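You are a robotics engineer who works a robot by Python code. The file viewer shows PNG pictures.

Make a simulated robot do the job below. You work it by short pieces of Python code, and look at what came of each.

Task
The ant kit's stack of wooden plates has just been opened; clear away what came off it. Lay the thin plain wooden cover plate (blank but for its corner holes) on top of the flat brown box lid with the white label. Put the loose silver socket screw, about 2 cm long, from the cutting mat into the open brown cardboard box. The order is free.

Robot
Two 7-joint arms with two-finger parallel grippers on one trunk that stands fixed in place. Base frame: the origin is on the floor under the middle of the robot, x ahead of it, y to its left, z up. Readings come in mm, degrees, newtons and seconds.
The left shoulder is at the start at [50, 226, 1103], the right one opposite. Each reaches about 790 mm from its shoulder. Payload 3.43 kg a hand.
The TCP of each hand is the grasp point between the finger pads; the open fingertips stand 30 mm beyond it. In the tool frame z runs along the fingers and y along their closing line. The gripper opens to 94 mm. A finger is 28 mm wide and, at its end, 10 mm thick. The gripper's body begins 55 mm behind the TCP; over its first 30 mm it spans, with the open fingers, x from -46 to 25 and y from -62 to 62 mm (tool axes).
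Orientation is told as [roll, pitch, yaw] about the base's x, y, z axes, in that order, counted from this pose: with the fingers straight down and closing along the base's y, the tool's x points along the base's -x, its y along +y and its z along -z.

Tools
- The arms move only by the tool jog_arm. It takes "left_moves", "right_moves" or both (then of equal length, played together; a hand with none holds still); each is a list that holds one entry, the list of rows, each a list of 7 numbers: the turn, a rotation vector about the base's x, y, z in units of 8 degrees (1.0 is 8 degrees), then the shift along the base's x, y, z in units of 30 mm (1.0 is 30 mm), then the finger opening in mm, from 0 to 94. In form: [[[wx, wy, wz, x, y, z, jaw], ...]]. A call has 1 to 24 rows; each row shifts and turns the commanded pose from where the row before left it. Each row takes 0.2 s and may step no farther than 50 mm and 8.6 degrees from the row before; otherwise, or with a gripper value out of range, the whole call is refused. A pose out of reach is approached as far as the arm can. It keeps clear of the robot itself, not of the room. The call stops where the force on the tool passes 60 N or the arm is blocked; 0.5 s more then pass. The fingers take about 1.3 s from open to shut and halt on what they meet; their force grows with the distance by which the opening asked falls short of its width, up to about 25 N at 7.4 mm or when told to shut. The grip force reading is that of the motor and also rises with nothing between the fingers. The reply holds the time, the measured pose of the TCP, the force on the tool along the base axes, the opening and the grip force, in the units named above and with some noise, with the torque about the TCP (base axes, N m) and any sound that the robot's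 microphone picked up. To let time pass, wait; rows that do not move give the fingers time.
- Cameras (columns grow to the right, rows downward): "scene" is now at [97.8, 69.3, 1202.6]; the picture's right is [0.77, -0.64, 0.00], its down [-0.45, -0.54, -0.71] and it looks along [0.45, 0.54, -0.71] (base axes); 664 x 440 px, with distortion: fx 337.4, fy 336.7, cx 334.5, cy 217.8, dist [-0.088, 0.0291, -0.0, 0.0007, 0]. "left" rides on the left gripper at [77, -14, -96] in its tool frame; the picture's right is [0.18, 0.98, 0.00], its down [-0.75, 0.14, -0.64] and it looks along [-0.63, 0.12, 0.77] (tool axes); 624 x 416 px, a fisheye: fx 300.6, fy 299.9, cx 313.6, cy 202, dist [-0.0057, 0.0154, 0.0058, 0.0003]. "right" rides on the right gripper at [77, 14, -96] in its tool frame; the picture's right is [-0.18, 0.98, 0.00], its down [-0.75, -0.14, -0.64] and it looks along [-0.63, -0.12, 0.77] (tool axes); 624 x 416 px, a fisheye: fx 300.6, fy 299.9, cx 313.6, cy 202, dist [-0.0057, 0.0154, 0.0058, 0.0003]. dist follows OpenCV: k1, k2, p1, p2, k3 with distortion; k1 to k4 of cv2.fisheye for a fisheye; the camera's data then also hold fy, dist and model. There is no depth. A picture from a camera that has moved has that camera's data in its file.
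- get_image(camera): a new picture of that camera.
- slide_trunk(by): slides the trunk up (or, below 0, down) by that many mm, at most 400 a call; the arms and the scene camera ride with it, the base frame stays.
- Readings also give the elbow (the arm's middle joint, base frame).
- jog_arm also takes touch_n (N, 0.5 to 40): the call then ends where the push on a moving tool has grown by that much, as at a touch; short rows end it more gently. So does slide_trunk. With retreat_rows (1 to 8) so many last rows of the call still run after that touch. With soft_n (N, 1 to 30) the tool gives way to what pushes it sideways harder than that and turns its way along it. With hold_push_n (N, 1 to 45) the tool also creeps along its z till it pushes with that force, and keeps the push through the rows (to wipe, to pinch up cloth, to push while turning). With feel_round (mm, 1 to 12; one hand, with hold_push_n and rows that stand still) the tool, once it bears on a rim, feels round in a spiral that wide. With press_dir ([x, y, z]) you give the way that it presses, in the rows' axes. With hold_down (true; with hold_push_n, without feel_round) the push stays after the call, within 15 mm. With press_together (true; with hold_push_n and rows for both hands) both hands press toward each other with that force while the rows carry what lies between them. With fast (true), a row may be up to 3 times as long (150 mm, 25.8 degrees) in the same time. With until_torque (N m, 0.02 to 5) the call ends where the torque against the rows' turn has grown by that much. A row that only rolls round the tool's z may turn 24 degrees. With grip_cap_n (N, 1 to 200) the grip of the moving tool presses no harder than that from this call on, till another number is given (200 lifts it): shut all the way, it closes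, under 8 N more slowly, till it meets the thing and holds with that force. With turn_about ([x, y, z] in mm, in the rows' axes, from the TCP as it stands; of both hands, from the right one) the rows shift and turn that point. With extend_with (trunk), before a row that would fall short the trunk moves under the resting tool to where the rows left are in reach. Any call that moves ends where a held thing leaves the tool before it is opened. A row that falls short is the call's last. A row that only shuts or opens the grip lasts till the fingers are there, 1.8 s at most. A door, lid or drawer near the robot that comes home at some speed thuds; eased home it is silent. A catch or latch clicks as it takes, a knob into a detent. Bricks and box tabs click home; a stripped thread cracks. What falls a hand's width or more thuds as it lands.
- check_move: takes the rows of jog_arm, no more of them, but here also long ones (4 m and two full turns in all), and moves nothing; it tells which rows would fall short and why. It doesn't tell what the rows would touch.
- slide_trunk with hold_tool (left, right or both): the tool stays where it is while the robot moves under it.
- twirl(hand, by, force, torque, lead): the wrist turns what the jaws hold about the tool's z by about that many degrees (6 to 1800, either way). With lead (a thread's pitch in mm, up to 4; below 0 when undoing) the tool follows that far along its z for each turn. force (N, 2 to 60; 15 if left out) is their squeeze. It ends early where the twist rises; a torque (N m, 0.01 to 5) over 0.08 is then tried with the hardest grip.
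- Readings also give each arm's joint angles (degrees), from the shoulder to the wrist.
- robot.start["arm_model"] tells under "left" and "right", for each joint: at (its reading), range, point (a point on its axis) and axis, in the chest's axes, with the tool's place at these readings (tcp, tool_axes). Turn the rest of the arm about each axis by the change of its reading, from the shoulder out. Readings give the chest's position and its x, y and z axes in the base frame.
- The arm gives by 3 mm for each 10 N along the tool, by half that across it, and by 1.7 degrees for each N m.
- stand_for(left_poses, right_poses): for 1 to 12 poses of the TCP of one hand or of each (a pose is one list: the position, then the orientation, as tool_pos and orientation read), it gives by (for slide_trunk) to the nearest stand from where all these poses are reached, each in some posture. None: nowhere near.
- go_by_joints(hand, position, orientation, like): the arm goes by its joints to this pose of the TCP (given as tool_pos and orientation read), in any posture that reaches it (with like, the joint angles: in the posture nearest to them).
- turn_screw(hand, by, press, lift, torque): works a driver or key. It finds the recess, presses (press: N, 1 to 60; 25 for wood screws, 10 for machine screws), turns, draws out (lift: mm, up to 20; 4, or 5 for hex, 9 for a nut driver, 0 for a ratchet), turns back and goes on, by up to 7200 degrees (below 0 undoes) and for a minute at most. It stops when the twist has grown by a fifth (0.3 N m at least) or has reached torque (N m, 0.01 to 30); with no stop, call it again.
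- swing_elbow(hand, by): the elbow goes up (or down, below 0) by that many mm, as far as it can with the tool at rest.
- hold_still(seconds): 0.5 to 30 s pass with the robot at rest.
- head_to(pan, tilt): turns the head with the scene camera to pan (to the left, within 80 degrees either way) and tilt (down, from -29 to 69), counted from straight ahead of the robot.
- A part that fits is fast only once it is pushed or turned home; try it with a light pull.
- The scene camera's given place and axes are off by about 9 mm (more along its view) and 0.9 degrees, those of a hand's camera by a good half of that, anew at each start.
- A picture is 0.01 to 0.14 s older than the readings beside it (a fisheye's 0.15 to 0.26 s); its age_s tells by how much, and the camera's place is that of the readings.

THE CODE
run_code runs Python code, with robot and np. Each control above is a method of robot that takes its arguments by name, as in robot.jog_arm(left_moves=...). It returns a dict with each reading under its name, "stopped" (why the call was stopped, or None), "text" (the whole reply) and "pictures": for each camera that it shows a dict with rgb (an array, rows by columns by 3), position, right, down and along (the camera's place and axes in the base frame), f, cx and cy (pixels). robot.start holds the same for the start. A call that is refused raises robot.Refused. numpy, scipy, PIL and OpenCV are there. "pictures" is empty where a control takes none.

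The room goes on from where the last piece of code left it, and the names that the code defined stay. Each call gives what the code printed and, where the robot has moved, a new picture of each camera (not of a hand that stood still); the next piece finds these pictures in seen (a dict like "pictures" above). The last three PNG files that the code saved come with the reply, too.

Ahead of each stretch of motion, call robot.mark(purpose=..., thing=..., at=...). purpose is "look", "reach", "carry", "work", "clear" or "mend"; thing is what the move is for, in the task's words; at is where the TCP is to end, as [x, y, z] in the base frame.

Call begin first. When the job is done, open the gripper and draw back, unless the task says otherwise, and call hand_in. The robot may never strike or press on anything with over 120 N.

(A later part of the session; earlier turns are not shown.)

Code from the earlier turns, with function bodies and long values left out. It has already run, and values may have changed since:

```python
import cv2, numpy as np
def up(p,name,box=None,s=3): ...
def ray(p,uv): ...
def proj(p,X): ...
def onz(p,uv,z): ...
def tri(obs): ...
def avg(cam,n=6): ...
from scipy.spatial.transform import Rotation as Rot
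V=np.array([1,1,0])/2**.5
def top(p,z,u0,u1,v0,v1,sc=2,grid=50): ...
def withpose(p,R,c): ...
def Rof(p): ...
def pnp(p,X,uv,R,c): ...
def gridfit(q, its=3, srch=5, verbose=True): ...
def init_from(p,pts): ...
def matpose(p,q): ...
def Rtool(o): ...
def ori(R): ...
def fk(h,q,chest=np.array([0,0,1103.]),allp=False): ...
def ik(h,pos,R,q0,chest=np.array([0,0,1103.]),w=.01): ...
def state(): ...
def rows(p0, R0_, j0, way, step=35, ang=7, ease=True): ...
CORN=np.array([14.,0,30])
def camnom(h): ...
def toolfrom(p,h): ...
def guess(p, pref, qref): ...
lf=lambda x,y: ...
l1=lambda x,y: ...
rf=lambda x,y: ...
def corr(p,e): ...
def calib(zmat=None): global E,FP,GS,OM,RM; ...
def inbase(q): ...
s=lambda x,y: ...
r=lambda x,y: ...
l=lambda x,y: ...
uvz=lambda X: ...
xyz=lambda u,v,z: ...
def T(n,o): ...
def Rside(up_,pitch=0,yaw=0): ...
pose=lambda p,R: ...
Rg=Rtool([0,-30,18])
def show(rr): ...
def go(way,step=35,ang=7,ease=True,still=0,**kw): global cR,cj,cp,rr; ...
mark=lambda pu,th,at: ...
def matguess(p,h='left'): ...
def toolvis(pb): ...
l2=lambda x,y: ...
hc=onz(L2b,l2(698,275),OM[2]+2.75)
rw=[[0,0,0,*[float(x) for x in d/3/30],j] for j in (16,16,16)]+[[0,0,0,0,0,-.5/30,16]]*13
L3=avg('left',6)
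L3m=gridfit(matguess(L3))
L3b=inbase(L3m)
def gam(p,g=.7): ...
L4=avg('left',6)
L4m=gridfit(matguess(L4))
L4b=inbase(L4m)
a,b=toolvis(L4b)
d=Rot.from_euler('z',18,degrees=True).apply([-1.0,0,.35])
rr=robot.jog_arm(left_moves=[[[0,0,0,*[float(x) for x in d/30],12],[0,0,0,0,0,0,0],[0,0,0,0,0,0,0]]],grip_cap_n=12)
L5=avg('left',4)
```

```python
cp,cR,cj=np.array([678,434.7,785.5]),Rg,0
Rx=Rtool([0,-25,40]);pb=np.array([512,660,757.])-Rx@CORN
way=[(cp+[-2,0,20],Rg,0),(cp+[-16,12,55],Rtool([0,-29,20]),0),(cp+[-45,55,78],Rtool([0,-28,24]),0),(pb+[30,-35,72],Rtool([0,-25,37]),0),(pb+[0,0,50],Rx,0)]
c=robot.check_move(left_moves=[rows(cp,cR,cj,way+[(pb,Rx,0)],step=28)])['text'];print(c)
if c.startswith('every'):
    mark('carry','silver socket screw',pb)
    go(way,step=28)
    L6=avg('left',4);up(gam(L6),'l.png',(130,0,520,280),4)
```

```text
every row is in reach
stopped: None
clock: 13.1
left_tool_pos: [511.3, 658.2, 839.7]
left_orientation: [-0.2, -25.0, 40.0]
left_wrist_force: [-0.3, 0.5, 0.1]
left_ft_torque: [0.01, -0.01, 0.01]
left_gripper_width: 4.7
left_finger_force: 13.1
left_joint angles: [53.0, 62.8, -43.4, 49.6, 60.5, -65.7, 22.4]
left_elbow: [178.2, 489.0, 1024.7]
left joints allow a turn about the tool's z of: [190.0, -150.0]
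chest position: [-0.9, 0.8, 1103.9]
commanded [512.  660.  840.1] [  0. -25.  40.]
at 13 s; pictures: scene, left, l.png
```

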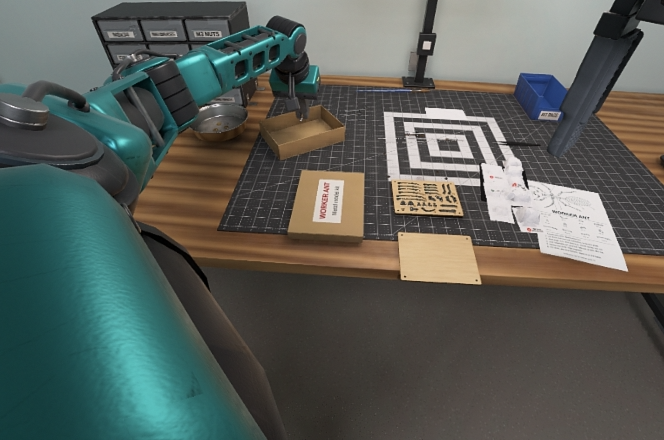

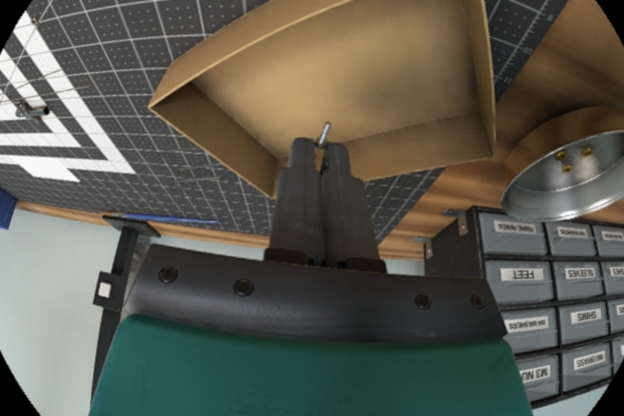

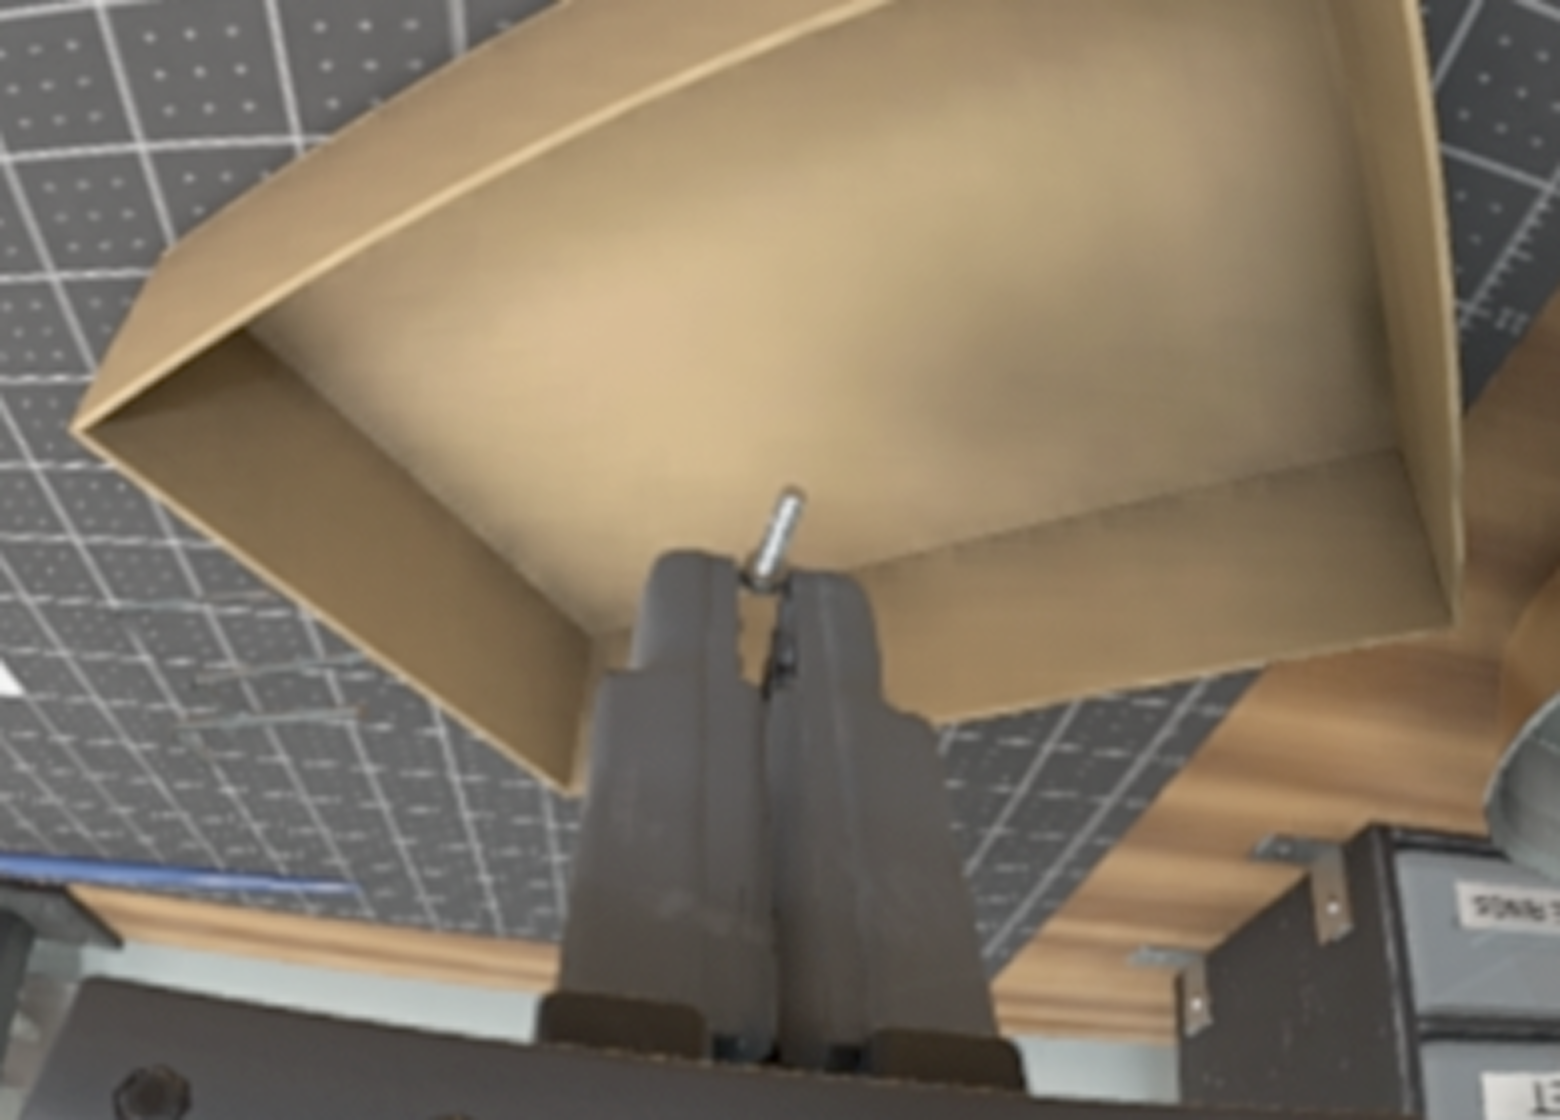

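```python
go([(pb+[2,2,0],Rx,0)],step=14)
if not rr['stopped']:
    mark('clear','silver socket screw',cp)
    go([(cp,Rx,26)],ease=False)
L7=avg('left',4);up(gam(L7),'l.png',(130,0,520,280),4)
```

```text
stopped: None
clock: 14.6
left_tool_pos: [514.6, 660.8, 791.1]
left_orientation: [0.0, -24.9, 40.0]
left_wrist_force: [0.1, 0.4, -0.7]
left_ft_torque: [0.03, 0.02, 0.02]
left_gripper_width: 4.7
left_finger_force: 12.6
left_joint angles: [51.1, 57.9, -43.3, 41.0, 60.2, -59.2, 18.8]
left_elbow: [195.5, 473.1, 1007.6]
left joints allow a turn about the tool's z of: [190.0, -160.0]
chest position: [-0.7, 0.8, 1103.9]
commanded [514.  662.  790.1] [  0. -25.  40.]
stopped: None
clock: 15.4
left_tool_pos: [514.7, 660.7, 791.3]
left_orientation: [0.0, -25.0, 39.9]
left_wrist_force: [-0.2, -0.5, -0.1]
left_mean force: [0.17, 0.23, 0.26]
left_ft_torque: [0.01, 0.0, 0.03]
left_gripper_width: 25.8
left_finger_force: 0.0
left_joint angles: [51.1, 57.9, -43.4, 41.0, 60.2, -59.2, 18.9]
left_elbow: [195.5, 473.1, 1007.6]
left joints allow a turn about the tool's z of: [190.0, -160.0]
chest position: [-0.8, 0.8, 1103.9]
commanded [514.  662.  790.1] [  0. -25.  40.]
at 15 s; pictures: scene, left, l.png
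```

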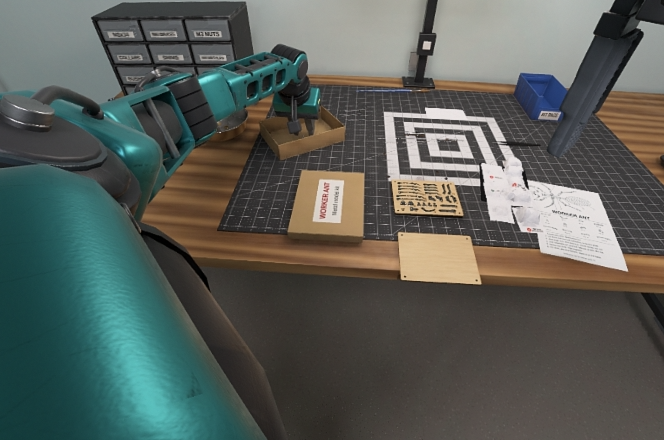

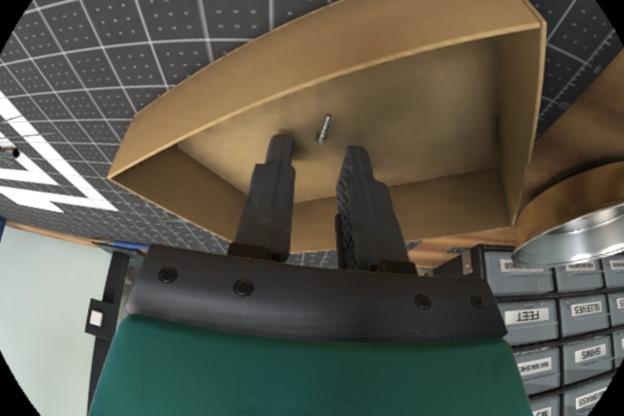

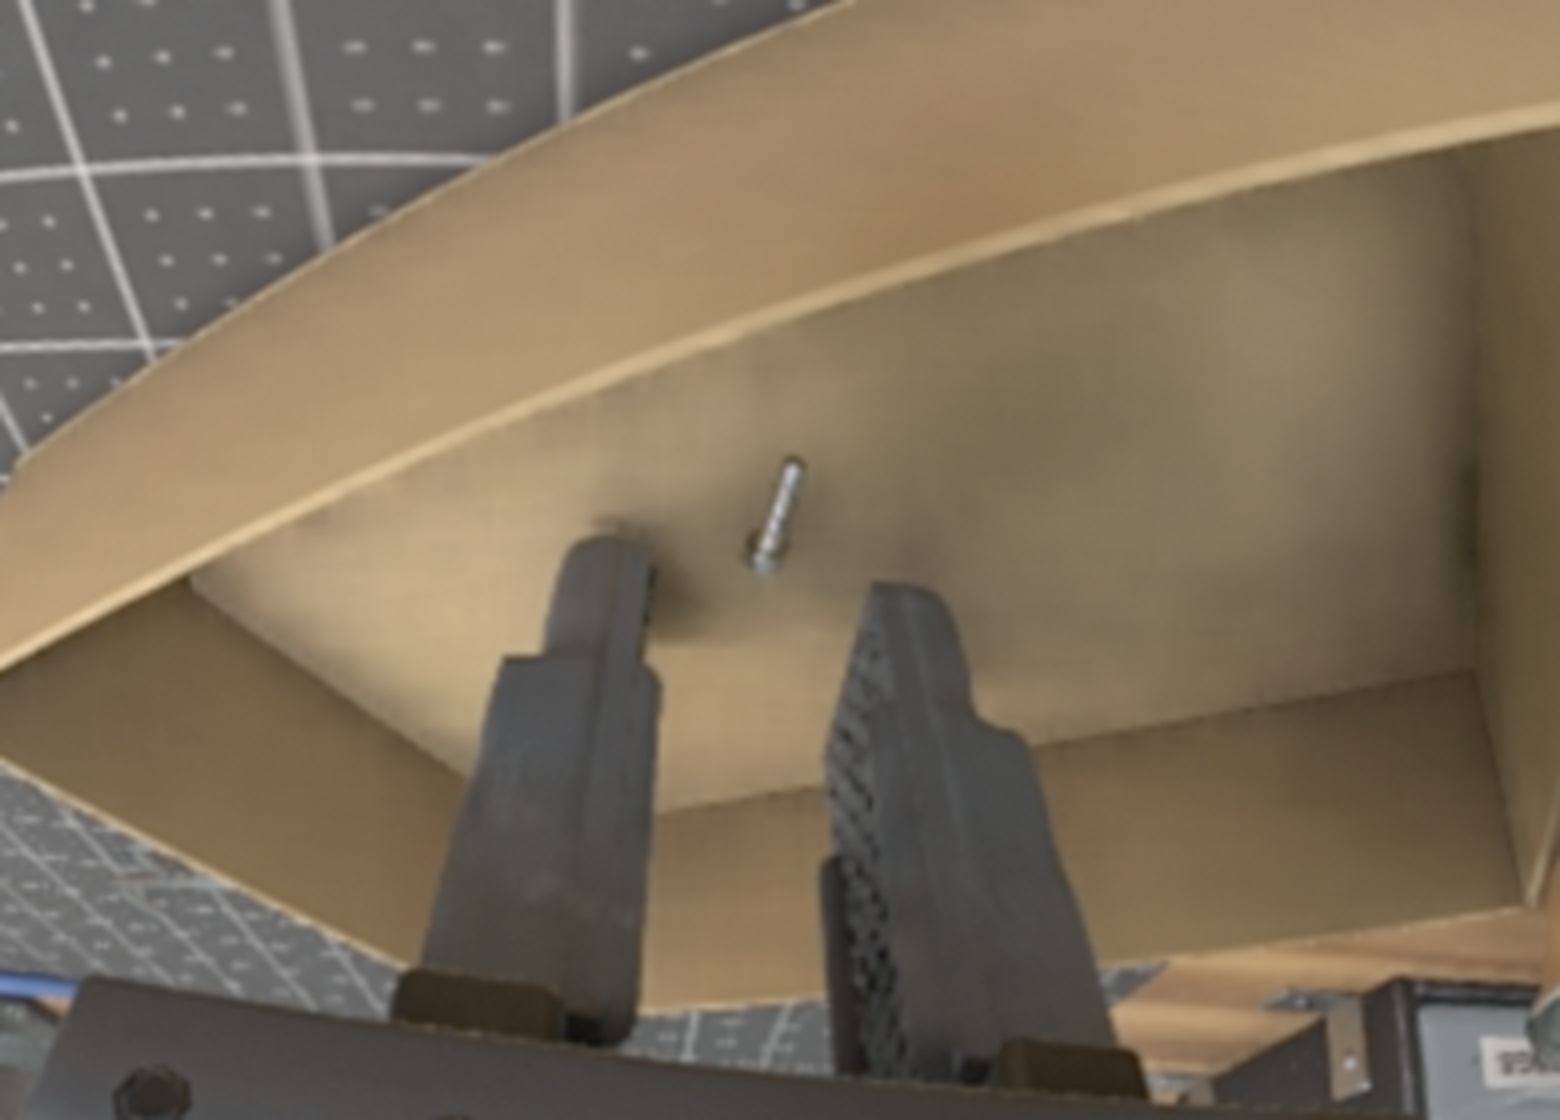

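```python
from scipy.spatial.transform import Slerp
Rp=Rside(1,-2)
sl=Slerp([0,1],Rot.from_matrix([cR,Rp]));Ri=lambda a:sl(a).as_matrix()
print(uvz(cp),np.degrees(Rot.from_matrix(Rp@cR.T).magnitude()))
wayA=[(cp+xyz(0,-12,55),cR,26)]
wayB=[(xyz(-85,770,895),Ri(.1),28),(xyz(130,450,880),Ri(.82),34),(xyz(168,388,835),Ri(.95),34),(xyz(175,378,750),Rp,34)]
rw=rows(cp,cR,cj,wayA+wayB,step=38,ang=7.6);print(len(rw))
print(robot.check_move(left_moves=[rw])['text'])
rest=[(xyz(175,417,750),Rp,34),(xyz(175,417,790),Rp,34),(xyz(-20,465,800),Rside(1,3),34),(xyz(-20,472,772),Rside(1,3),34),(xyz(-20,440,772),Rside(1,3),34),(xyz(-20,500,775),Rside(1,10),34)]
rw=rows(cp,cR,cj,wayA+wayB+rest,step=100,ang=30,ease=False);print(len(rw))
print(robot.check_move(left_moves=[rw])['text'])
q=np.array(rr['left_joint angles']);p_,R_=cp.copy(),cR.copy()
for w in rows(cp,cR,cj,wayA+wayB,step=38,ang=7.6):
    p_=p_+np.array(w[3:6])*30;R_=Rot.from_rotvec(np.array(w[:3])*8,degrees=True).as_matrix()@R_
    q,e=ik('left',p_,R_,q);pts=fk('left',q,allp=True)[2];print(uvz(p_),q,e,uvz(pts[3]),uvz(pts[5]))
```

```text
[-104.7  831.6  790.1] 105.51341103494305
23
left hand would fall short: row 17, 18, 19, 20, 21, 22 (row 17: joint 3, 6 at its end (1 is at the shoulder); short by 19.0 mm and 3.0 degrees; another posture of the arm reaches the last pose; with extend_with the robot looks for a place from which the rows are in reach)
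16
left hand would fall short: row 7, 8, 9, 10, 11, 12, 13, 14, 15, 16 (row 7: joint 3, 6 at its end (1 is at the shoulder); short by 80.0 mm and 13.0 degrees; another posture of the arm reaches the last pose; with extend_with the robot looks for a place from which the rows are in reach)
[-104.7  829.2  801.1] [ 50.8  59.5 -43.3  43.9  60.3 -60.7  20.2] 0.0 [-206.9  472.5 1009.3] [-112.1  749.2  973. ]
[-104.7  824.4  823.1] [ 50.8  62.3 -43.   49.3  60.5 -63.7  22.6] 0.0 [-219.4  471.1 1017.4] [-111.2  744.4  995.5]
[-104.7  819.6  845.1] [ 51.2  64.8 -42.6  53.7  60.8 -66.7  24.5] 0.0 [-230.   469.7 1025.7] [-111.8  739.6 1017.7]
[-94.8 794.8 870.1] [ 48.3  70.6 -43.6  68.5  58.  -69.6  32.2] 0.0 [-256.7  461.2 1038. ] [ -93.6  706.7 1038.8]
[-85. 770. 895.] [ 47.4  74.8 -44.3  80.1  54.8 -73.5  37.5] 0.0 [-273.6  454.9 1050.5] [ -76.5  673.8 1058.2]
[-65.5 740.9 893.6] [ 45.5  76.1 -46.3  90.7  48.1 -76.3  43.8] 0.0 [-279.6  451.7 1051.8] [ -47.8  633.7 1049.3]
[-45.9 711.8 892.3] [ 44.6  75.7 -48.3  99.4  40.8 -81.   48.3] 0.0 [-278.7  451.6 1048.6] [ -20.9  594.1 1039.5]
[-26.4 682.7 890.9] [ 44.3  73.7 -50.7 106.6  33.4 -87.2  50.9] 0.0 [-271.5  453.8 1040.2] [   5.2  554.4 1027.5]
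[ -6.8 653.6 889.5] [ 44.5  70.5 -53.7 112.3  26.  -94.2  51.7] 0.0 [-259.2  457.3 1028.1] [  29.4  515.5 1014.8]
[ 12.7 624.5 888.2] [  45.1   66.3  -57.6  116.7   18.6 -101.7   51.1] 0.0 [-241.9  461.  1013.5] [  52.1  476.8 1000.7]
[ 32.3 595.5 886.8] [  46.1   61.4  -62.3  119.8   11.2 -109.1   49.2] 0.0 [-220.3  464.1  998.1] [ 73.1 438.8 986.7]
[ 51.8 566.4 885.5] [  61.3   57.9  -84.2  121.5   12.  -115.    55.3] 0.0 [-187.5  480.7 1019.1] [ 92.4 401.8 971.4]
[ 71.4 537.3 884.1] [  93.2   44.9 -125.5  121.9   30.5 -115.    77.2] 0.0 [-107.2  498.9 1104. ] [110.3 366.1 956.1]
[ 90.9 508.2 882.7] [ 100.7   29.2 -138.4  121.3   42.5 -115.    88.3] 0.0 [ -30.1  482.3 1138.7] [126.3 330.6 940.2]
[110.5 479.1 881.4] [ 102.7   15.3 -143.9  119.6   52.1 -115.    94.1] 0.0 [  34.   450.4 1152.3] [141.3 296.6 925. ]
[130. 450. 880.] [ 103.     3.1 -147.   117.1   60.2 -115.    96.2] 0.0 [  84.   410.9 1155. ] [154.3 264.1 909.4]
[142.7 429.3 865. ] [ 100.6   -2.8 -147.   113.6   63.3 -115.    94.9] 8.1 [ 106.7  389.5 1142.2] [166.2 242.3 893.9]
[155.3 408.7 850. ] [  98.2   -8.1 -147.   110.    65.6 -115.    92.6] 16.6 [ 124.9  368.2 1129. ] [176.8 220.5 879.4]
[168. 388. 835.] [  95.9  -12.7 -147.   106.4   67.  -115.    89.6] 25.6 [ 138.6  348.2 1116.5] [186.3 199.5 866.6]
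[170.  385.1 810.7] [  91.2  -11.8 -147.   102.5   63.4 -115.    87. ] 33.5 [ 136.2  352.4 1092.4] [189.9 199.1 846.5]
[172.  382.3 786.4] [  86.1  -10.8 -147.    98.    58.9 -115.    83.8] 40.0 [ 131.9  355.4 1066.1] [192.7 199.4 823.6]
[174.  379.4 762.1] [  80.4   -9.7 -147.    92.5   53.5 -115.    80.3] 44.6 [ 125.2  356.7 1036.8] [194.8 200.9 796.5]
[175. 378. 750.] [  77.3   -9.3 -147.    89.3   50.5 -115.    78.3] 45.9 [ 121.1  355.6 1021.1] [195.4 201.2 781.3]
at 15 s; pictures: scene
```

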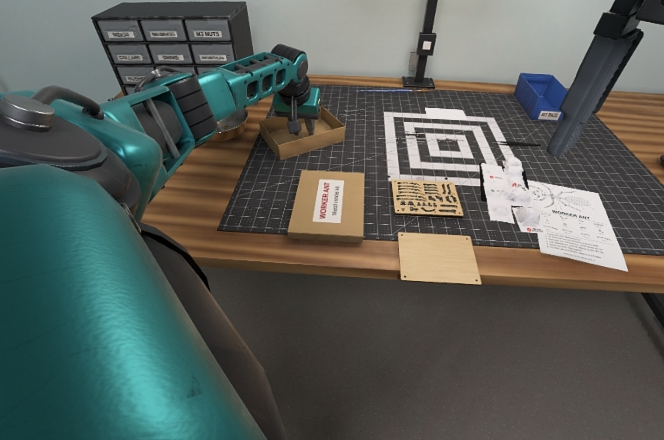

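```python
qn=np.array(rr['left_joint angles'])
HP=np.array([[x,y,z] for x in(-14,14) for y in(-28,28) for z in (30,)]+[[x,y,z] for x in(-46,25) for y in(-62,62) for z in(-55,-110)]+[[97,-14,-96],[77,-36,-96],[77,-14,-76]])
def clear(p,R):
    W=np.array([uvz(x) for x in p+HP@R.T]);m=W[:,1]>425
    return W[m,2].min() if m.any() else None
for lift,endz,seed in ((80,800,[-3,10,-45,90,-85,-95,7.]),(80,752,[-3,10,-45,90,-85,-95,7.]),(80,752,[5,15,-55,90,-75,-100,7.])):
    qa,e=ik('left',cp+xyz(0,-25,lift),cR,qn);qb,e2=ik('left',xyz(175,372,endz),Rp,np.array(seed));print(qa,qb,e,e2)
    for a in np.linspace(0,1,11):
        p,R,pts=fk('left',qa+(qb-qa)*a,allp=True);print('  ',uvz(p),ori(R).round(),uvz(pts[3]),uvz(pts[5]),clear(p,R))
```

```text
[ 50.4  68.8 -42.1  61.1  61.9 -70.   28. ] [  0.2   4.  -50.2  95.7 -89.5 -95.3  -3. ] 0.0 0.0
   [-105.   806.5  870.3] [  0. -25.  40.] [-247.7  465.1 1036.4] [-111.9  726.5 1042.5] 837.2
   [-78.5 786.5 814.9] [ 17. -22.  23.] [-225.6  465.  1005.8] [-53.4 703.2 983.8] 775.6
   [-49.7 762.1 769.9] [ 30. -17.   8.] [-205.4  458.3  973.6] [ -2.1 666.6 927.1] 727.6
   [-16.8 732.1 734.8] [ 41. -11.  -6.] [-187.3  444.9  941.1] [ 41.6 618.5 875.5] 691.9
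   [ 20.1 695.1 709.5] [ 50.  -5. -17.] [-171.5  425.2  909.5] [ 77.9 561.4 831.5] 667.7
   [ 59.1 650.5 694.8] [ 57.  -1. -27.] [-158.2  399.5  880.1] [107.  497.7 797. ] 654.8
   [ 97.2 598.7 691.7] [ 64.   2. -35.] [-147.1  368.4  853.9] [129.6 430.4 773.6] 653.0
   [130.7 541.7 701.1] [ 71.   4. -41.] [-137.9  332.9  831.9] [146.8 362.4 761.8] 657.2
   [156.3 482.7 723.3] [ 78.   4. -45.] [-130.5  293.7  815.1] [159.3 296.7 761.7] 688.9
   [171.5 425.1 756.9] [ 85.   2. -46.] [-124.2  251.9  803.9] [168.4 235.8 772.5] 725.9
   [174.8 372.  799.5] [ 92.   0. -45.] [-118.6  208.8  798.9] [174.8 182.2 793. ] None
[ 50.4  68.8 -42.1  61.1  61.9 -70.   28. ] [  0.5   3.  -50.2  85.4 -89.1 -95.2   6.4] 0.0 0.0
   [-105.   806.5  870.3] [  0. -25.  40.] [-247.7  465.1 1036.4] [-111.9  726.5 1042.5] 837.2
   [-83.6 787.9 812.7] [ 16. -22.  25.] [-225.2  465.1 1005.5] [-56.8 705.8 981.9] 773.4
   [-60.1 764.9 765.2] [ 30. -17.  11.] [-204.4  458.3  973.1] [ -8.1 672.3 922.7] 722.9
   [-32.4 736.6 727.2] [ 41. -11.  -1.] [-185.9  444.8  940.4] [ 33.8 627.3 867.8] 684.2
   [-1.000e-01  7.018e+02  6.983e+02] [ 50.  -6. -12.] [-169.6  424.8  908.6] [ 69.1 572.8 819.5] 656.3
   [ 35.8 659.4 678.9] [ 58.  -2. -21.] [-155.7  398.8  879.1] [ 98.1 511.  779.9] 638.9
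   [ 72.8 609.5 670. ] [ 65.   2. -29.] [-144.1  367.3  852.9] [121.3 444.4 750.5] 631.6
   [107.9 553.1 672.6] [ 72.   3. -36.] [-134.5  331.3  831. ] [139.6 375.5 732.4] 628.6
   [138.3 492.6 687.5] [ 78.   3. -41.] [-126.6  291.7  814.3] [154.1 307.2 725.7] 635.2
   [161.2 431.2 714.4] [ 85.   2. -44.] [-119.8  249.6  803.5] [165.6 241.9 730.3] 683.4
   [174.9 371.9 752. ] [ 92.   0. -45.] [-113.7  206.2  798.9] [175.1 182.  745.4] None
[ 50.4  68.8 -42.1  61.1  61.9 -70.   28. ] [   6.8    7.5  -59.4   85.4  -80.6 -103.1    7.2] 0.0 0.0
   [-105.   806.5  870.3] [  0. -25.  40.] [-247.7  465.1 1036.4] [-111.9  726.5 1042.5] 837.2
   [-86.7 786.1 813.8] [ 16. -21.  25.] [-226.2  465.6 1008. ] [-58.2 706.5 984. ] 774.5
   [-66.4 762.5 768.3] [ 30. -15.  12.] [-206.1  460.3  978.3] [-10.1 674.3 926.8] 726.0
   [-41.6 735.1 732.5] [41. -9.  0.] [-187.7  449.3  948.2] [ 31.9 631.1 873.5] 689.8
   [-11.2 702.4 705.8] [ 51.  -3. -10.] [-171.1  432.7  918.8] [ 67.8 578.5 826.2] 664.4
   [ 24.  662.8 687.9] [ 59.   1. -19.] [-156.4  410.9  890.9] [ 97.6 518.3 786.8] 648.1
   [ 61.8 615.3 679.2] [ 66.   5. -27.] [-143.6  384.3  865.4] [121.8 452.6 756.9] 640.4
   [ 99.1 560.3 680.8] [ 73.   6. -34.] [-132.5  353.6  843.3] [140.8 383.8 737.4] 633.5
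   [132.3 499.5 693.5] [ 79.   6. -39.] [-123.1  319.3  825.1] [155.5 314.3 729. ] 638.6
   [158.3 435.6 717.4] [ 86.   4. -43.] [-114.9  282.3  811.5] [166.5 246.3 731.7] 686.4
   [174.7 372.  751.8] [ 92.   0. -45.] [-107.7  243.4  802.9] [174.8 182.2 745.1] None
at 15 s; pictures: none, as the robot has not moved
```

```python
from scipy.interpolate import PchipInterpolator
from scipy.spatial.transform import RotationSpline
def spline(p0,R0_,j0,way,step=40,ang=7.8,n=None):
    P=np.array([p0]+[w[0] for w in way]);J=[j0]+[w[2] for w in way]
    rv=np.array([Rot.from_matrix(R@R0_.T).as_rotvec(degrees=True) for R in [R0_]+[w[1] for w in way]])
    t=np.r_[0,np.cumsum(np.maximum(np.linalg.norm(np.diff(P,axis=0),axis=1)/step,np.linalg.norm(np.diff(rv,axis=0),axis=1)/ang))]
    f=PchipInterpolator(t,np.c_[P,rv,J]);tt=np.linspace(0,t[-1],600);F=f(tt);Rs=Rot.from_rotvec(F[:,3:6],degrees=True)
    c=np.r_[0,np.cumsum(np.maximum(np.linalg.norm(np.diff(F[:,:3],axis=0),axis=1)/step,np.degrees((Rs[1:]*Rs[:-1].inv()).magnitude())/ang))]
    m=max(1,int(np.ceil(c[-1]-1)));w=np.array([.5]+[1.]*m+[.5]);F=f(np.interp(np.r_[0,np.cumsum(w)]/w.sum()*c[-1],c,tt));Rs=Rot.from_rotvec(F[:,3:6],degrees=True)
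    return [[float(x) for x in [*((Rs[i+1]*Rs[i].inv()).as_rotvec(degrees=True)/8),*((F[i+1,:3]-F[i,:3])/30),min(94,max(0,F[i+1,6]))]] for i in range(len(w))]
def sim(rw,q,pr=True):
    p_,R_=cp.copy(),cR.copy()
    for w in rw:
        p_=p_+np.array(w[3:6])*30;R_=Rot.from_rotvec(np.array(w[:3])*8,degrees=True).as_matrix()@R_
        q,e=ik('left',p_,R_,q);pts=fk('left',q,allp=True)[2]
        if pr:print(uvz(p_),q,e,uvz(pts[3]),uvz(pts[5]),clear(p_,R_))
    return q,e
np.set_printoptions(suppress=True,linewidth=200)
cands={}
cands['a']=[(cp+xyz(0,-12,55),Rtool([4,-27,38]),26),(xyz(-80,750,890),Rtool([32,-24,12]),28),(xyz(0,570,865),Rtool([66,-5,-36]),34),(xyz(100,410,825),Rtool([86,0,-50]),34),(xyz(175,375,750),Rp,34)]
cands['b']=[(cp+xyz(0,-12,55),Ri(.06),26),(xyz(-80,750,890),Ri(.35),28),(xyz(0,570,860),Ri(.8),34),(xyz(100,405,815),Ri(1),34),(xyz(175,375,750),Rp,34)]
cands['c']=[(cp+xyz(0,-12,55),Ri(.1),26),(xyz(-85,770,880),Ri(.45),28),(xyz(0,600,855),Ri(.9),34),(xyz(110,405,815),Ri(1),34),(xyz(175,375,750),Rp,34)]
cands['d']=[(cp+xyz(0,-12,55),Ri(.06),26),(xyz(-70,750,880),Ri(.35),28),(xyz(50,570,850),Ri(.8),34),(xyz(150,405,815),Ri(1),34),(xyz(175,375,750),Rp,34)]
for k,w in cands.items():
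    rw=spline(cp,cR,cj,w);print(k,len(rw),sim(rw,qn,False))
    if len(rw)<=24:print(robot.check_move(left_moves=[rw])['text'])
```

```text
a 21 (array([  18.1,   12.3,  -74.5,   85. ,  -66. , -114.5,   11.3]), np.float64(0.0))
every row is in reach
b 21 (array([  15.1,   11.4,  -70.5,   85. ,  -69.9, -111.6,   10.1]), np.float64(0.0))
every row is in reach
c 22 (array([  15.5,   11.5,  -71.1,   85. ,  -69.3, -112. ,   10.2]), np.float64(0.0))
every row is in reach
d 20 (array([  16.7,   11.9,  -72.7,   85. ,  -67.8, -113.2,   10.7]), np.float64(0.0))
every row is in reach
at 15 s; pictures: scene
```

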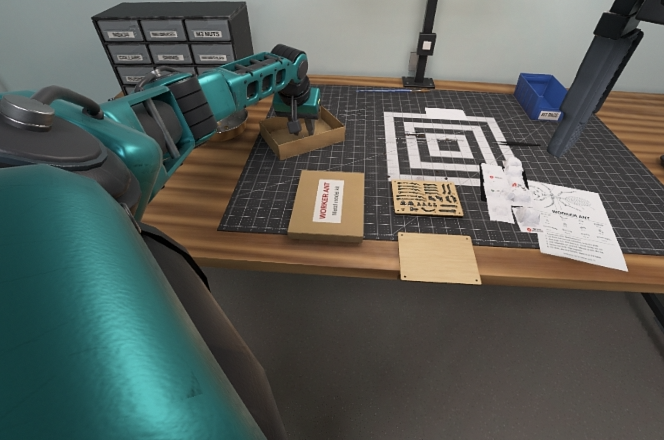

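```python
W=[(cp+xyz(0,-10,55),Ri(.03),26),(xyz(-80,755,890),Ri(.35),28),(xyz(0,570,865),Ri(.8),34),(xyz(105,400,820),Ri(1),34),(xyz(175,375,750),Rp,34)]
rw=spline(cp,cR,cj,W);print(len(rw));sim(rw,qn)
print(robot.check_move(left_moves=[rw])['text'])
rw2=spline(cp,cR,cj,W,step=75,ang=15)+rows(W[-1][0],Rp,34,rest,step=300,ang=30,ease=False);print(len(rw2))
print(robot.check_move(left_moves=[rw2])['text'])
```

```text
21
[-105.   829.2  809.7] [ 51.1  60.3 -43.4  45.5  59.9 -61.6  20.8] 0.0 [-210.2  472.5 1012.3] [-111.   748.2  981. ] 776.4
[-104.5  820.1  847.9] [ 50.9  65.4 -43.6  56.   58.3 -66.1  25. ] 0.0 [-232.8  468.9 1026.5] [-105.5  734.5 1017.7] 813.4
[-100.2  805.1  868.3] [ 48.8  70.  -45.2  67.7  53.4 -67.9  29.9] 0.0 [-253.7  462.3 1036.4] [ -90.5  707.6 1031.1] 831.3
[-95.  791.5 879.2] [ 47.2  72.8 -46.8  76.4  47.7 -69.1  33.4] 0.0 [-266.   457.5 1042.5] [ -75.4  682.  1032.9] 840.2
[-89.  777.3 886.2] [ 45.8  74.9 -48.5  84.   41.5 -70.7  36.3] 0.0 [-274.9  453.5 1047.2] [ -61.5  656.  1029.6] 845.6
[-82.4 761.  889.7] [ 44.3  76.5 -50.3  91.1  34.7 -72.7  38.9] 0.0 [-281.7  450.1 1050.4] [ -48.7  628.2 1021.7] 848.1
[-74.4 740.6 889.5] [ 42.5  77.5 -52.5  98.1  27.3 -75.7  41.5] 0.0 [-286.4  447.3 1051.3] [ -36.   596.6 1007.8] 847.4
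[-65.1 716.6 887.6] [ 40.7  77.8 -54.9 104.7  19.6 -79.8  43.5] 0.0 [-288.6  445.5 1049.7] [-24.5 562.6 991.6] 845.4
[-54.5 689.8 884.4] [ 38.9  77.1 -57.7 110.6  11.4 -85.1  44.3] 0.0 [-287.7  444.9 1044.1] [-13.7 526.8 972.6] 842.8
[-42.3 660.3 880.2] [ 37.3  75.3 -60.9 115.8   2.9 -91.4  43.6] 0.0 [-283.1  445.3 1034.1] [ -3.2 489.1 953.1] 839.8
[-28.1 627.6 875. ] [ 35.9  72.2 -64.8 119.9  -6.3 -98.3  41.3] 0.0 [-274.3  446.  1018.8] [  7.3 450.1 932.1] 827.8
[-11.5 592.4 869. ] [  34.9   67.7  -69.5  122.8  -15.6 -105.6   37.3] 0.0 [-260.3  446.3  998.2] [ 18.8 409.3 910.9] 816.1
[  6.5 557.9 862.9] [  34.5   62.4  -74.4  124.1  -24.2 -112.2   32.5] 0.0 [-242.   445.3  976. ] [ 30.8 371.6 892.3] 806.1
[ 24.7 523.4 856.8] [  25.2   55.1  -68.7  124.1  -37.2 -115.    22. ] 0.0 [-231.3  425.1  935. ] [ 42.9 335.4 875.1] 797.2
[ 43.4 489.3 850.2] [  17.7   47.2  -65.   123.   -50.1 -115.    11.9] 0.0 [-220.2  396.7  896.2] [ 55.5 299.5 859. ] 788.5
[ 63.1 456.  842.3] [  14.5   40.2  -65.8  120.5  -60.  -115.     5. ] 0.0 [-204.3  372.5  869. ] [ 69.4 266.1 843.5] 813.5
[ 84.4 424.4 832.1] [  12.8   33.4  -67.6  116.5  -67.3 -115.     0.5] 0.0 [-185.   348.8  847.4] [ 86.  234.7 827.6] 804.7
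[108.4 396.8 817.6] [  12.1   26.3  -69.1  110.5  -71.7 -115.    -0.8] 0.0 [-161.   324.7  830.1] [108.4 207.  810.8] 790.7
[135.4 381.9 793.3] [  12.9   19.9  -70.1  101.5  -72.  -114.4    2.2] 0.0 [-134.1  306.3  819.8] [135.5 191.9 786.7] None
[161.9 376.2 764.7] [  14.    14.1  -70.1   90.8  -71.  -112.4    7.1] 0.0 [-107.8  290.2  814.3] [162.1 186.1 758.2] None
[175. 375. 750.] [  14.7   11.2  -69.9   85.   -70.4 -111.1    9.9] 0.0 [-94.1 282.4 812.9] [175.3 185.1 743.7] None
every row is in reach
18
every row is in reach
at 15 s; pictures: scene
```

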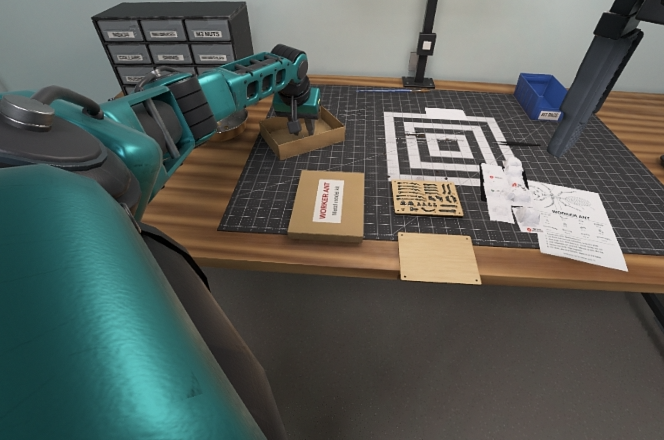

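```python
def gos(way,step=40,ang=7.8,still=0,**kw):
    global cp,cR,cj,rr
    rw=spline(cp,cR,cj,way,step,ang)+[[0,0,0,0,0,0,float(way[-1][2])]]*still
    rr=robot.jog_arm(left_moves=[rw],**kw);show(rr)
    if rr['stopped']: cp,cR,cj=np.array(rr['left_tool_pos']),Rtool(rr['left_orientation']),way[-1][2]
    else: cp,cR,cj=np.array(way[-1][0],float),way[-1][1],way[-1][2]
    print('commanded',cp.round(1),uvz(cp),ori(cR).round(1))
mark('reach','wooden cover plate',xyz(175,417,750))
gos(W)
S2=avg('scene',5);L8=avg('left',6)
up(gam(L8),'l.png',(130,0,520,280),4);up(gam(S2),'s.png',(340,200,560,400),6)
```

```text
stopped: None
clock: 20.2
left_tool_pos: [388.5, 142.8, 749.7]
left_orientation: [92.1, 0.1, -45.1]
left_wrist_force: [-0.3, -0.3, -0.3]
left_ft_torque: [0.0, 0.05, 0.01]
left_gripper_width: 33.1
left_finger_force: 0.0
left_joint angles: [5.0, 6.7, -56.6, 85.0, -82.7, -100.5, 7.5]
left_elbow: [88.7, 243.6, 804.8]
left joints allow a turn about the tool's z of: [180.0, 0.0]
chest position: [-0.8, 0.8, 1103.9]
commanded [388.9 141.4 750. ] [175. 375. 750.] [ 92.   0. -45.]
at 20 s; pictures: scene, left, l.png, s.png
```

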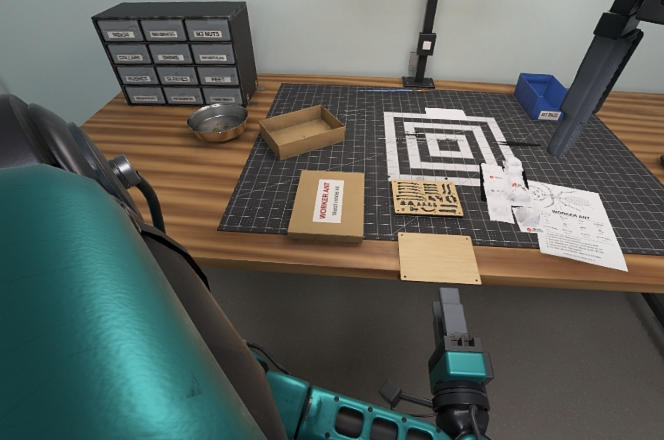

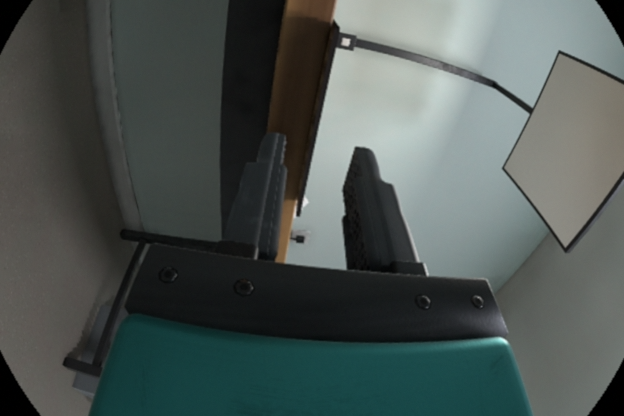

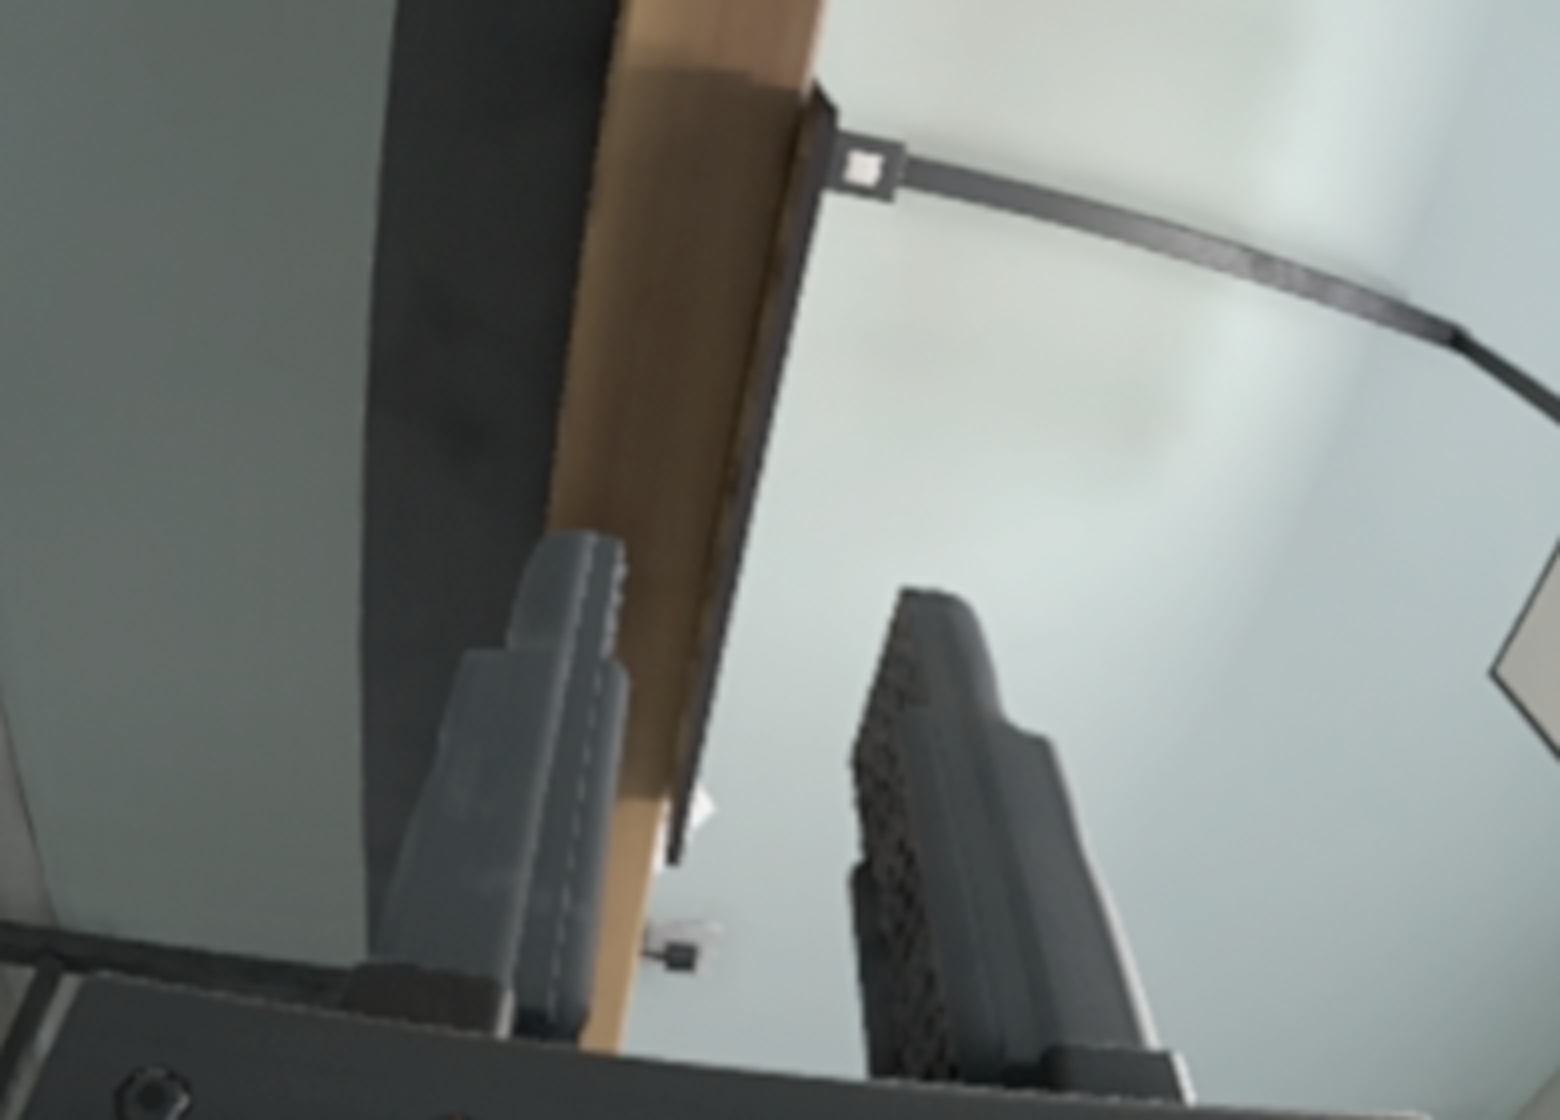

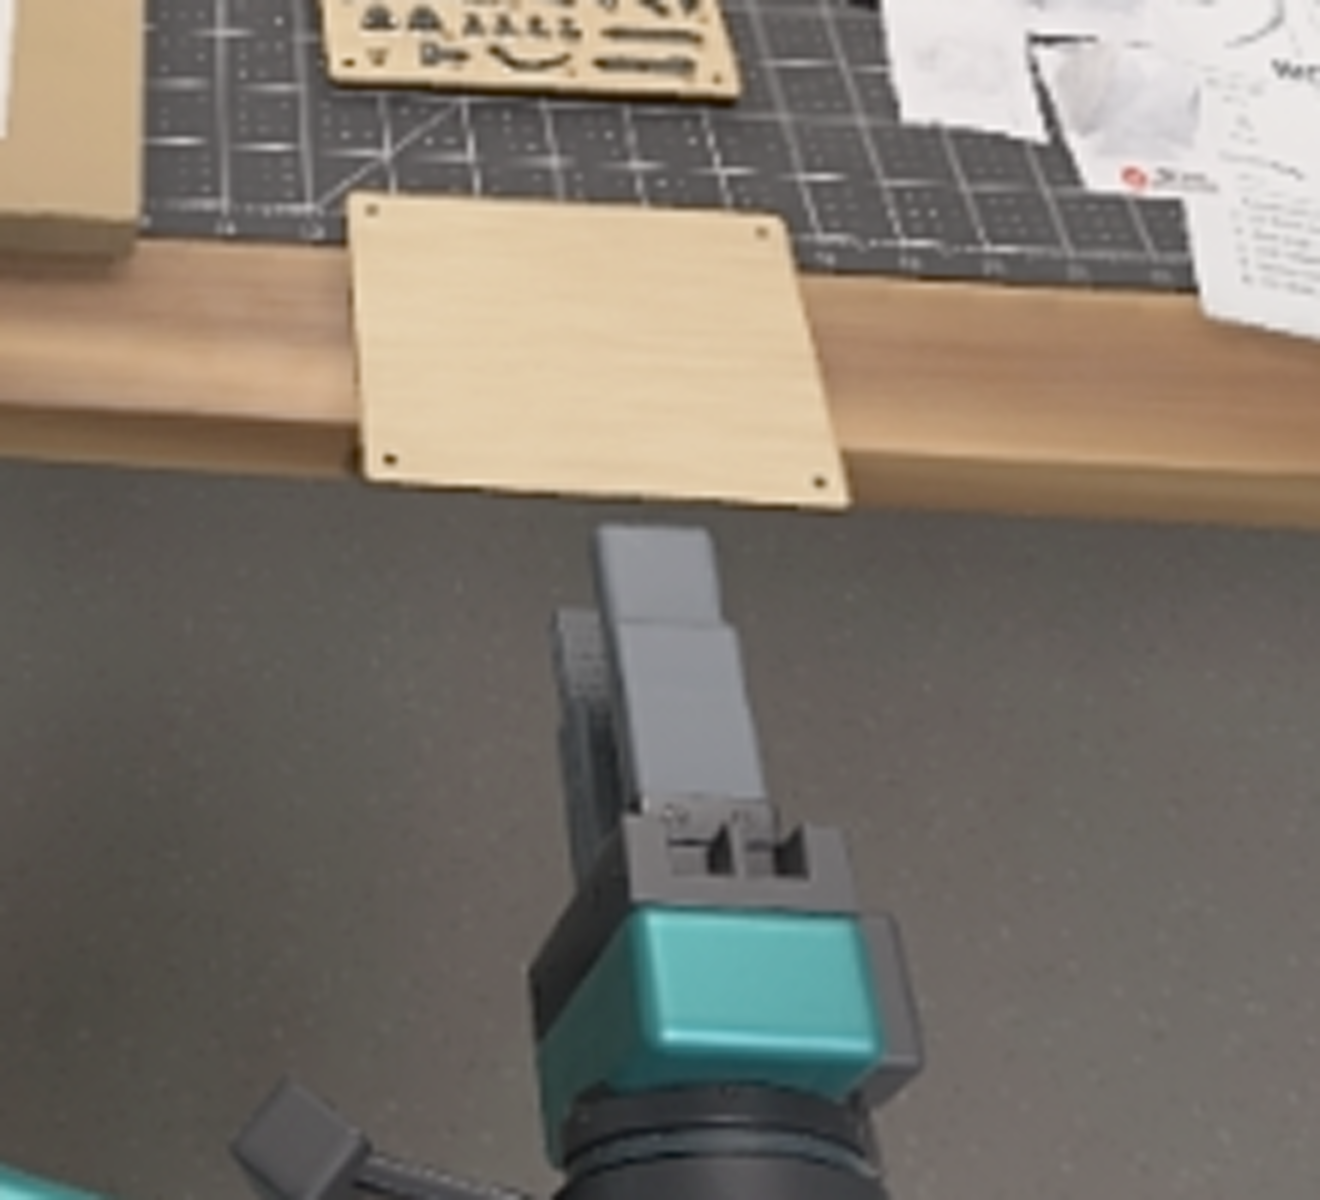

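```python
lc=lambda x,y:(130+(x+.5)/4-.5,(y+.5)/4-.5)
def camat(p,pos,R):
    c=corr(withpose(p,*camnom('left')),E['left']);return withpose(p,R@Rof(c),pos+R@c['position'])
def onv(p,uv,v):
    w=ray(p,uv);return p['position']+w*(v-p['position']@V)/(w@V)
for nm,C in (('reading',camat(L8,np.array(rr['left_tool_pos']),Rtool(rr['left_orientation']))),('camdata',corr(L8,E['left']))):
    print(nm,uvz(C['position']))
    for n,px in (('top left',(838,113)),('bot left',(817,110)),('top mid',(744,560)),('bot mid',(727,560)),('top right',(680,865)),('bot right',(668,863))):
        print(n,uvz(onv(C,lc(*px),431.5)))
    for n,px in (('table top',(822,30)),('table top',(645,930)),('plate/table',(816,80)),('table bot',(590,230))):
        print(n,uvz(onv(C,lc(*px),451)))
print(uvz(np.array(rr['left_tool_pos'])),uvz(toolfrom(L8,'left')[0]))
S2b=inbase(gridfit(matguess(S2,'scene')))
sc_=lambda x,y:(340+(x+.5)/6-.5,200+(y+.5)/6-.5)
print('lower tip',uvz(onz(S2b,sc_(556,609),734.3)),'plate corners',uvz(onz(S2b,sc_(365,478),750)),uvz(onz(S2b,sc_(850,506),750)),'table edge',uvz(onz(S2b,sc_(300,421),748)),uvz(onz(S2b,sc_(900,453),748)))
up(gam(L8,.55),'l.png',(260,100,380,230),9)
```

```text
reading [ 92.7 276.8 729.8]
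top left [107.8 431.5 751.7]
bot left [108.  431.5 749.1]
top mid [173.5 431.5 752.3]
bot mid [173.9 431.5 749.8]
top right [234.5 431.5 752.4]
bot right [234.3 431.5 750.3]
table top [ 98.3 451.  749.8]
table top [271.7 451.  750.9]
plate/table [105.6 451.  750.5]
table bot [132.8 451.  723.1]
camdata [ 94.  276.5 731.2]
top left [109.1 431.5 753.3]
bot left [109.2 431.5 750.7]
top mid [174.9 431.5 753.9]
bot mid [175.3 431.5 751.5]
top right [236.  431.5 754.1]
bot right [235.9 431.5 752. ]
table top [ 99.6 451.  751.4]
table top [273.3 451.  752.6]
plate/table [106.9 451.  752.1]
table bot [134.2 451.  724.7]
[173.7 375.7 749.7] [175.  375.3 751.3]
pts 50 of 51 rms 0.23
lower tip [161.  404.  734.3] plate corners [109.7 431.3 750. ] [239.9 431.1 750. ] table edge [ 93.3 450.3 748. ] [258.9 450.9 748. ]
at 20 s; pictures: l.png
```

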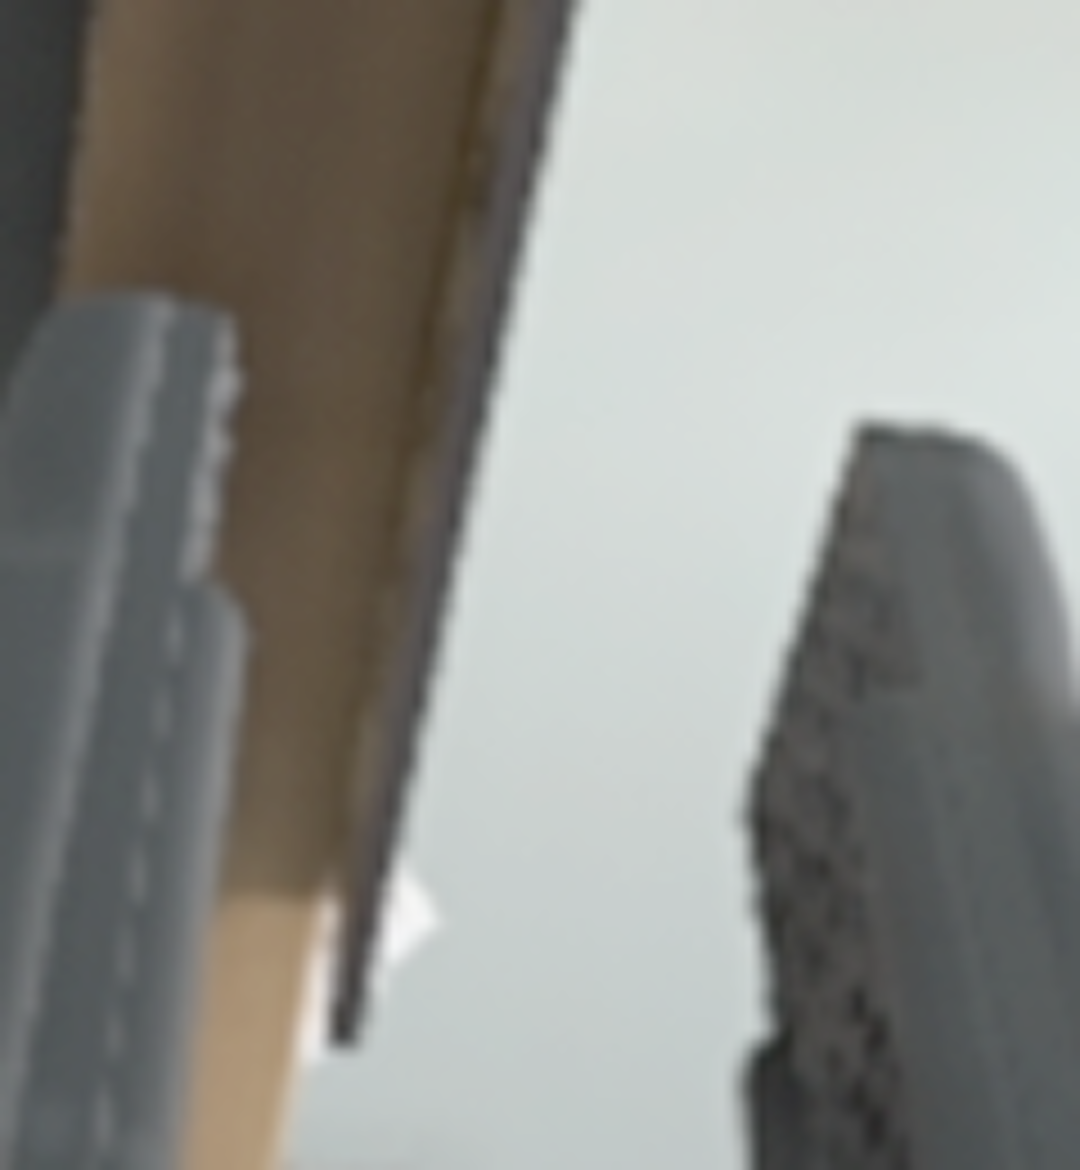

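```python
go([(xyz(174.5,417,751.5),Rp,16)],step=12)
L9=avg('left',6);S3=avg('scene',4)
up(gam(L9,.6),'l.png',(260,100,380,230),9);up(gam(S3),'s.png',(340,200,560,400),6)
C=camat(L9,np.zeros(3),np.eye(3));print((proj(C,[[14,0,14.5],[0,0,14.5],[-14,0,14.5],[-64,0,14.5]])-[259.5,99.5])*9)
```

```text
stopped: None
clock: 22.1
left_tool_pos: [418.1, 171.0, 751.8]
left_orientation: [92.2, 0.0, -45.0]
left_wrist_force: [-0.6, 0.0, -0.1]
left_ft_torque: [0.01, 0.01, 0.03]
left_gripper_width: 15.3
left_finger_force: 0.1
left_joint angles: [7.5, 9.3, -53.4, 84.6, -79.6, -96.6, 8.0]
left_elbow: [102.4, 260.0, 805.6]
left joints allow a turn about the tool's z of: [180.0, -160.0]
chest position: [-0.8, 0.8, 1103.9]
commanded [418.3 171.5 751.5] [ 92.   0. -45.]
[[ 554.71303663  511.00627236]
 [ 501.39958983  737.24722415]
 [ 453.92379634  939.23958514]
 [ 324.70200659 1491.56091264]]
at 22 s; pictures: scene, left, l.png, s.png
```

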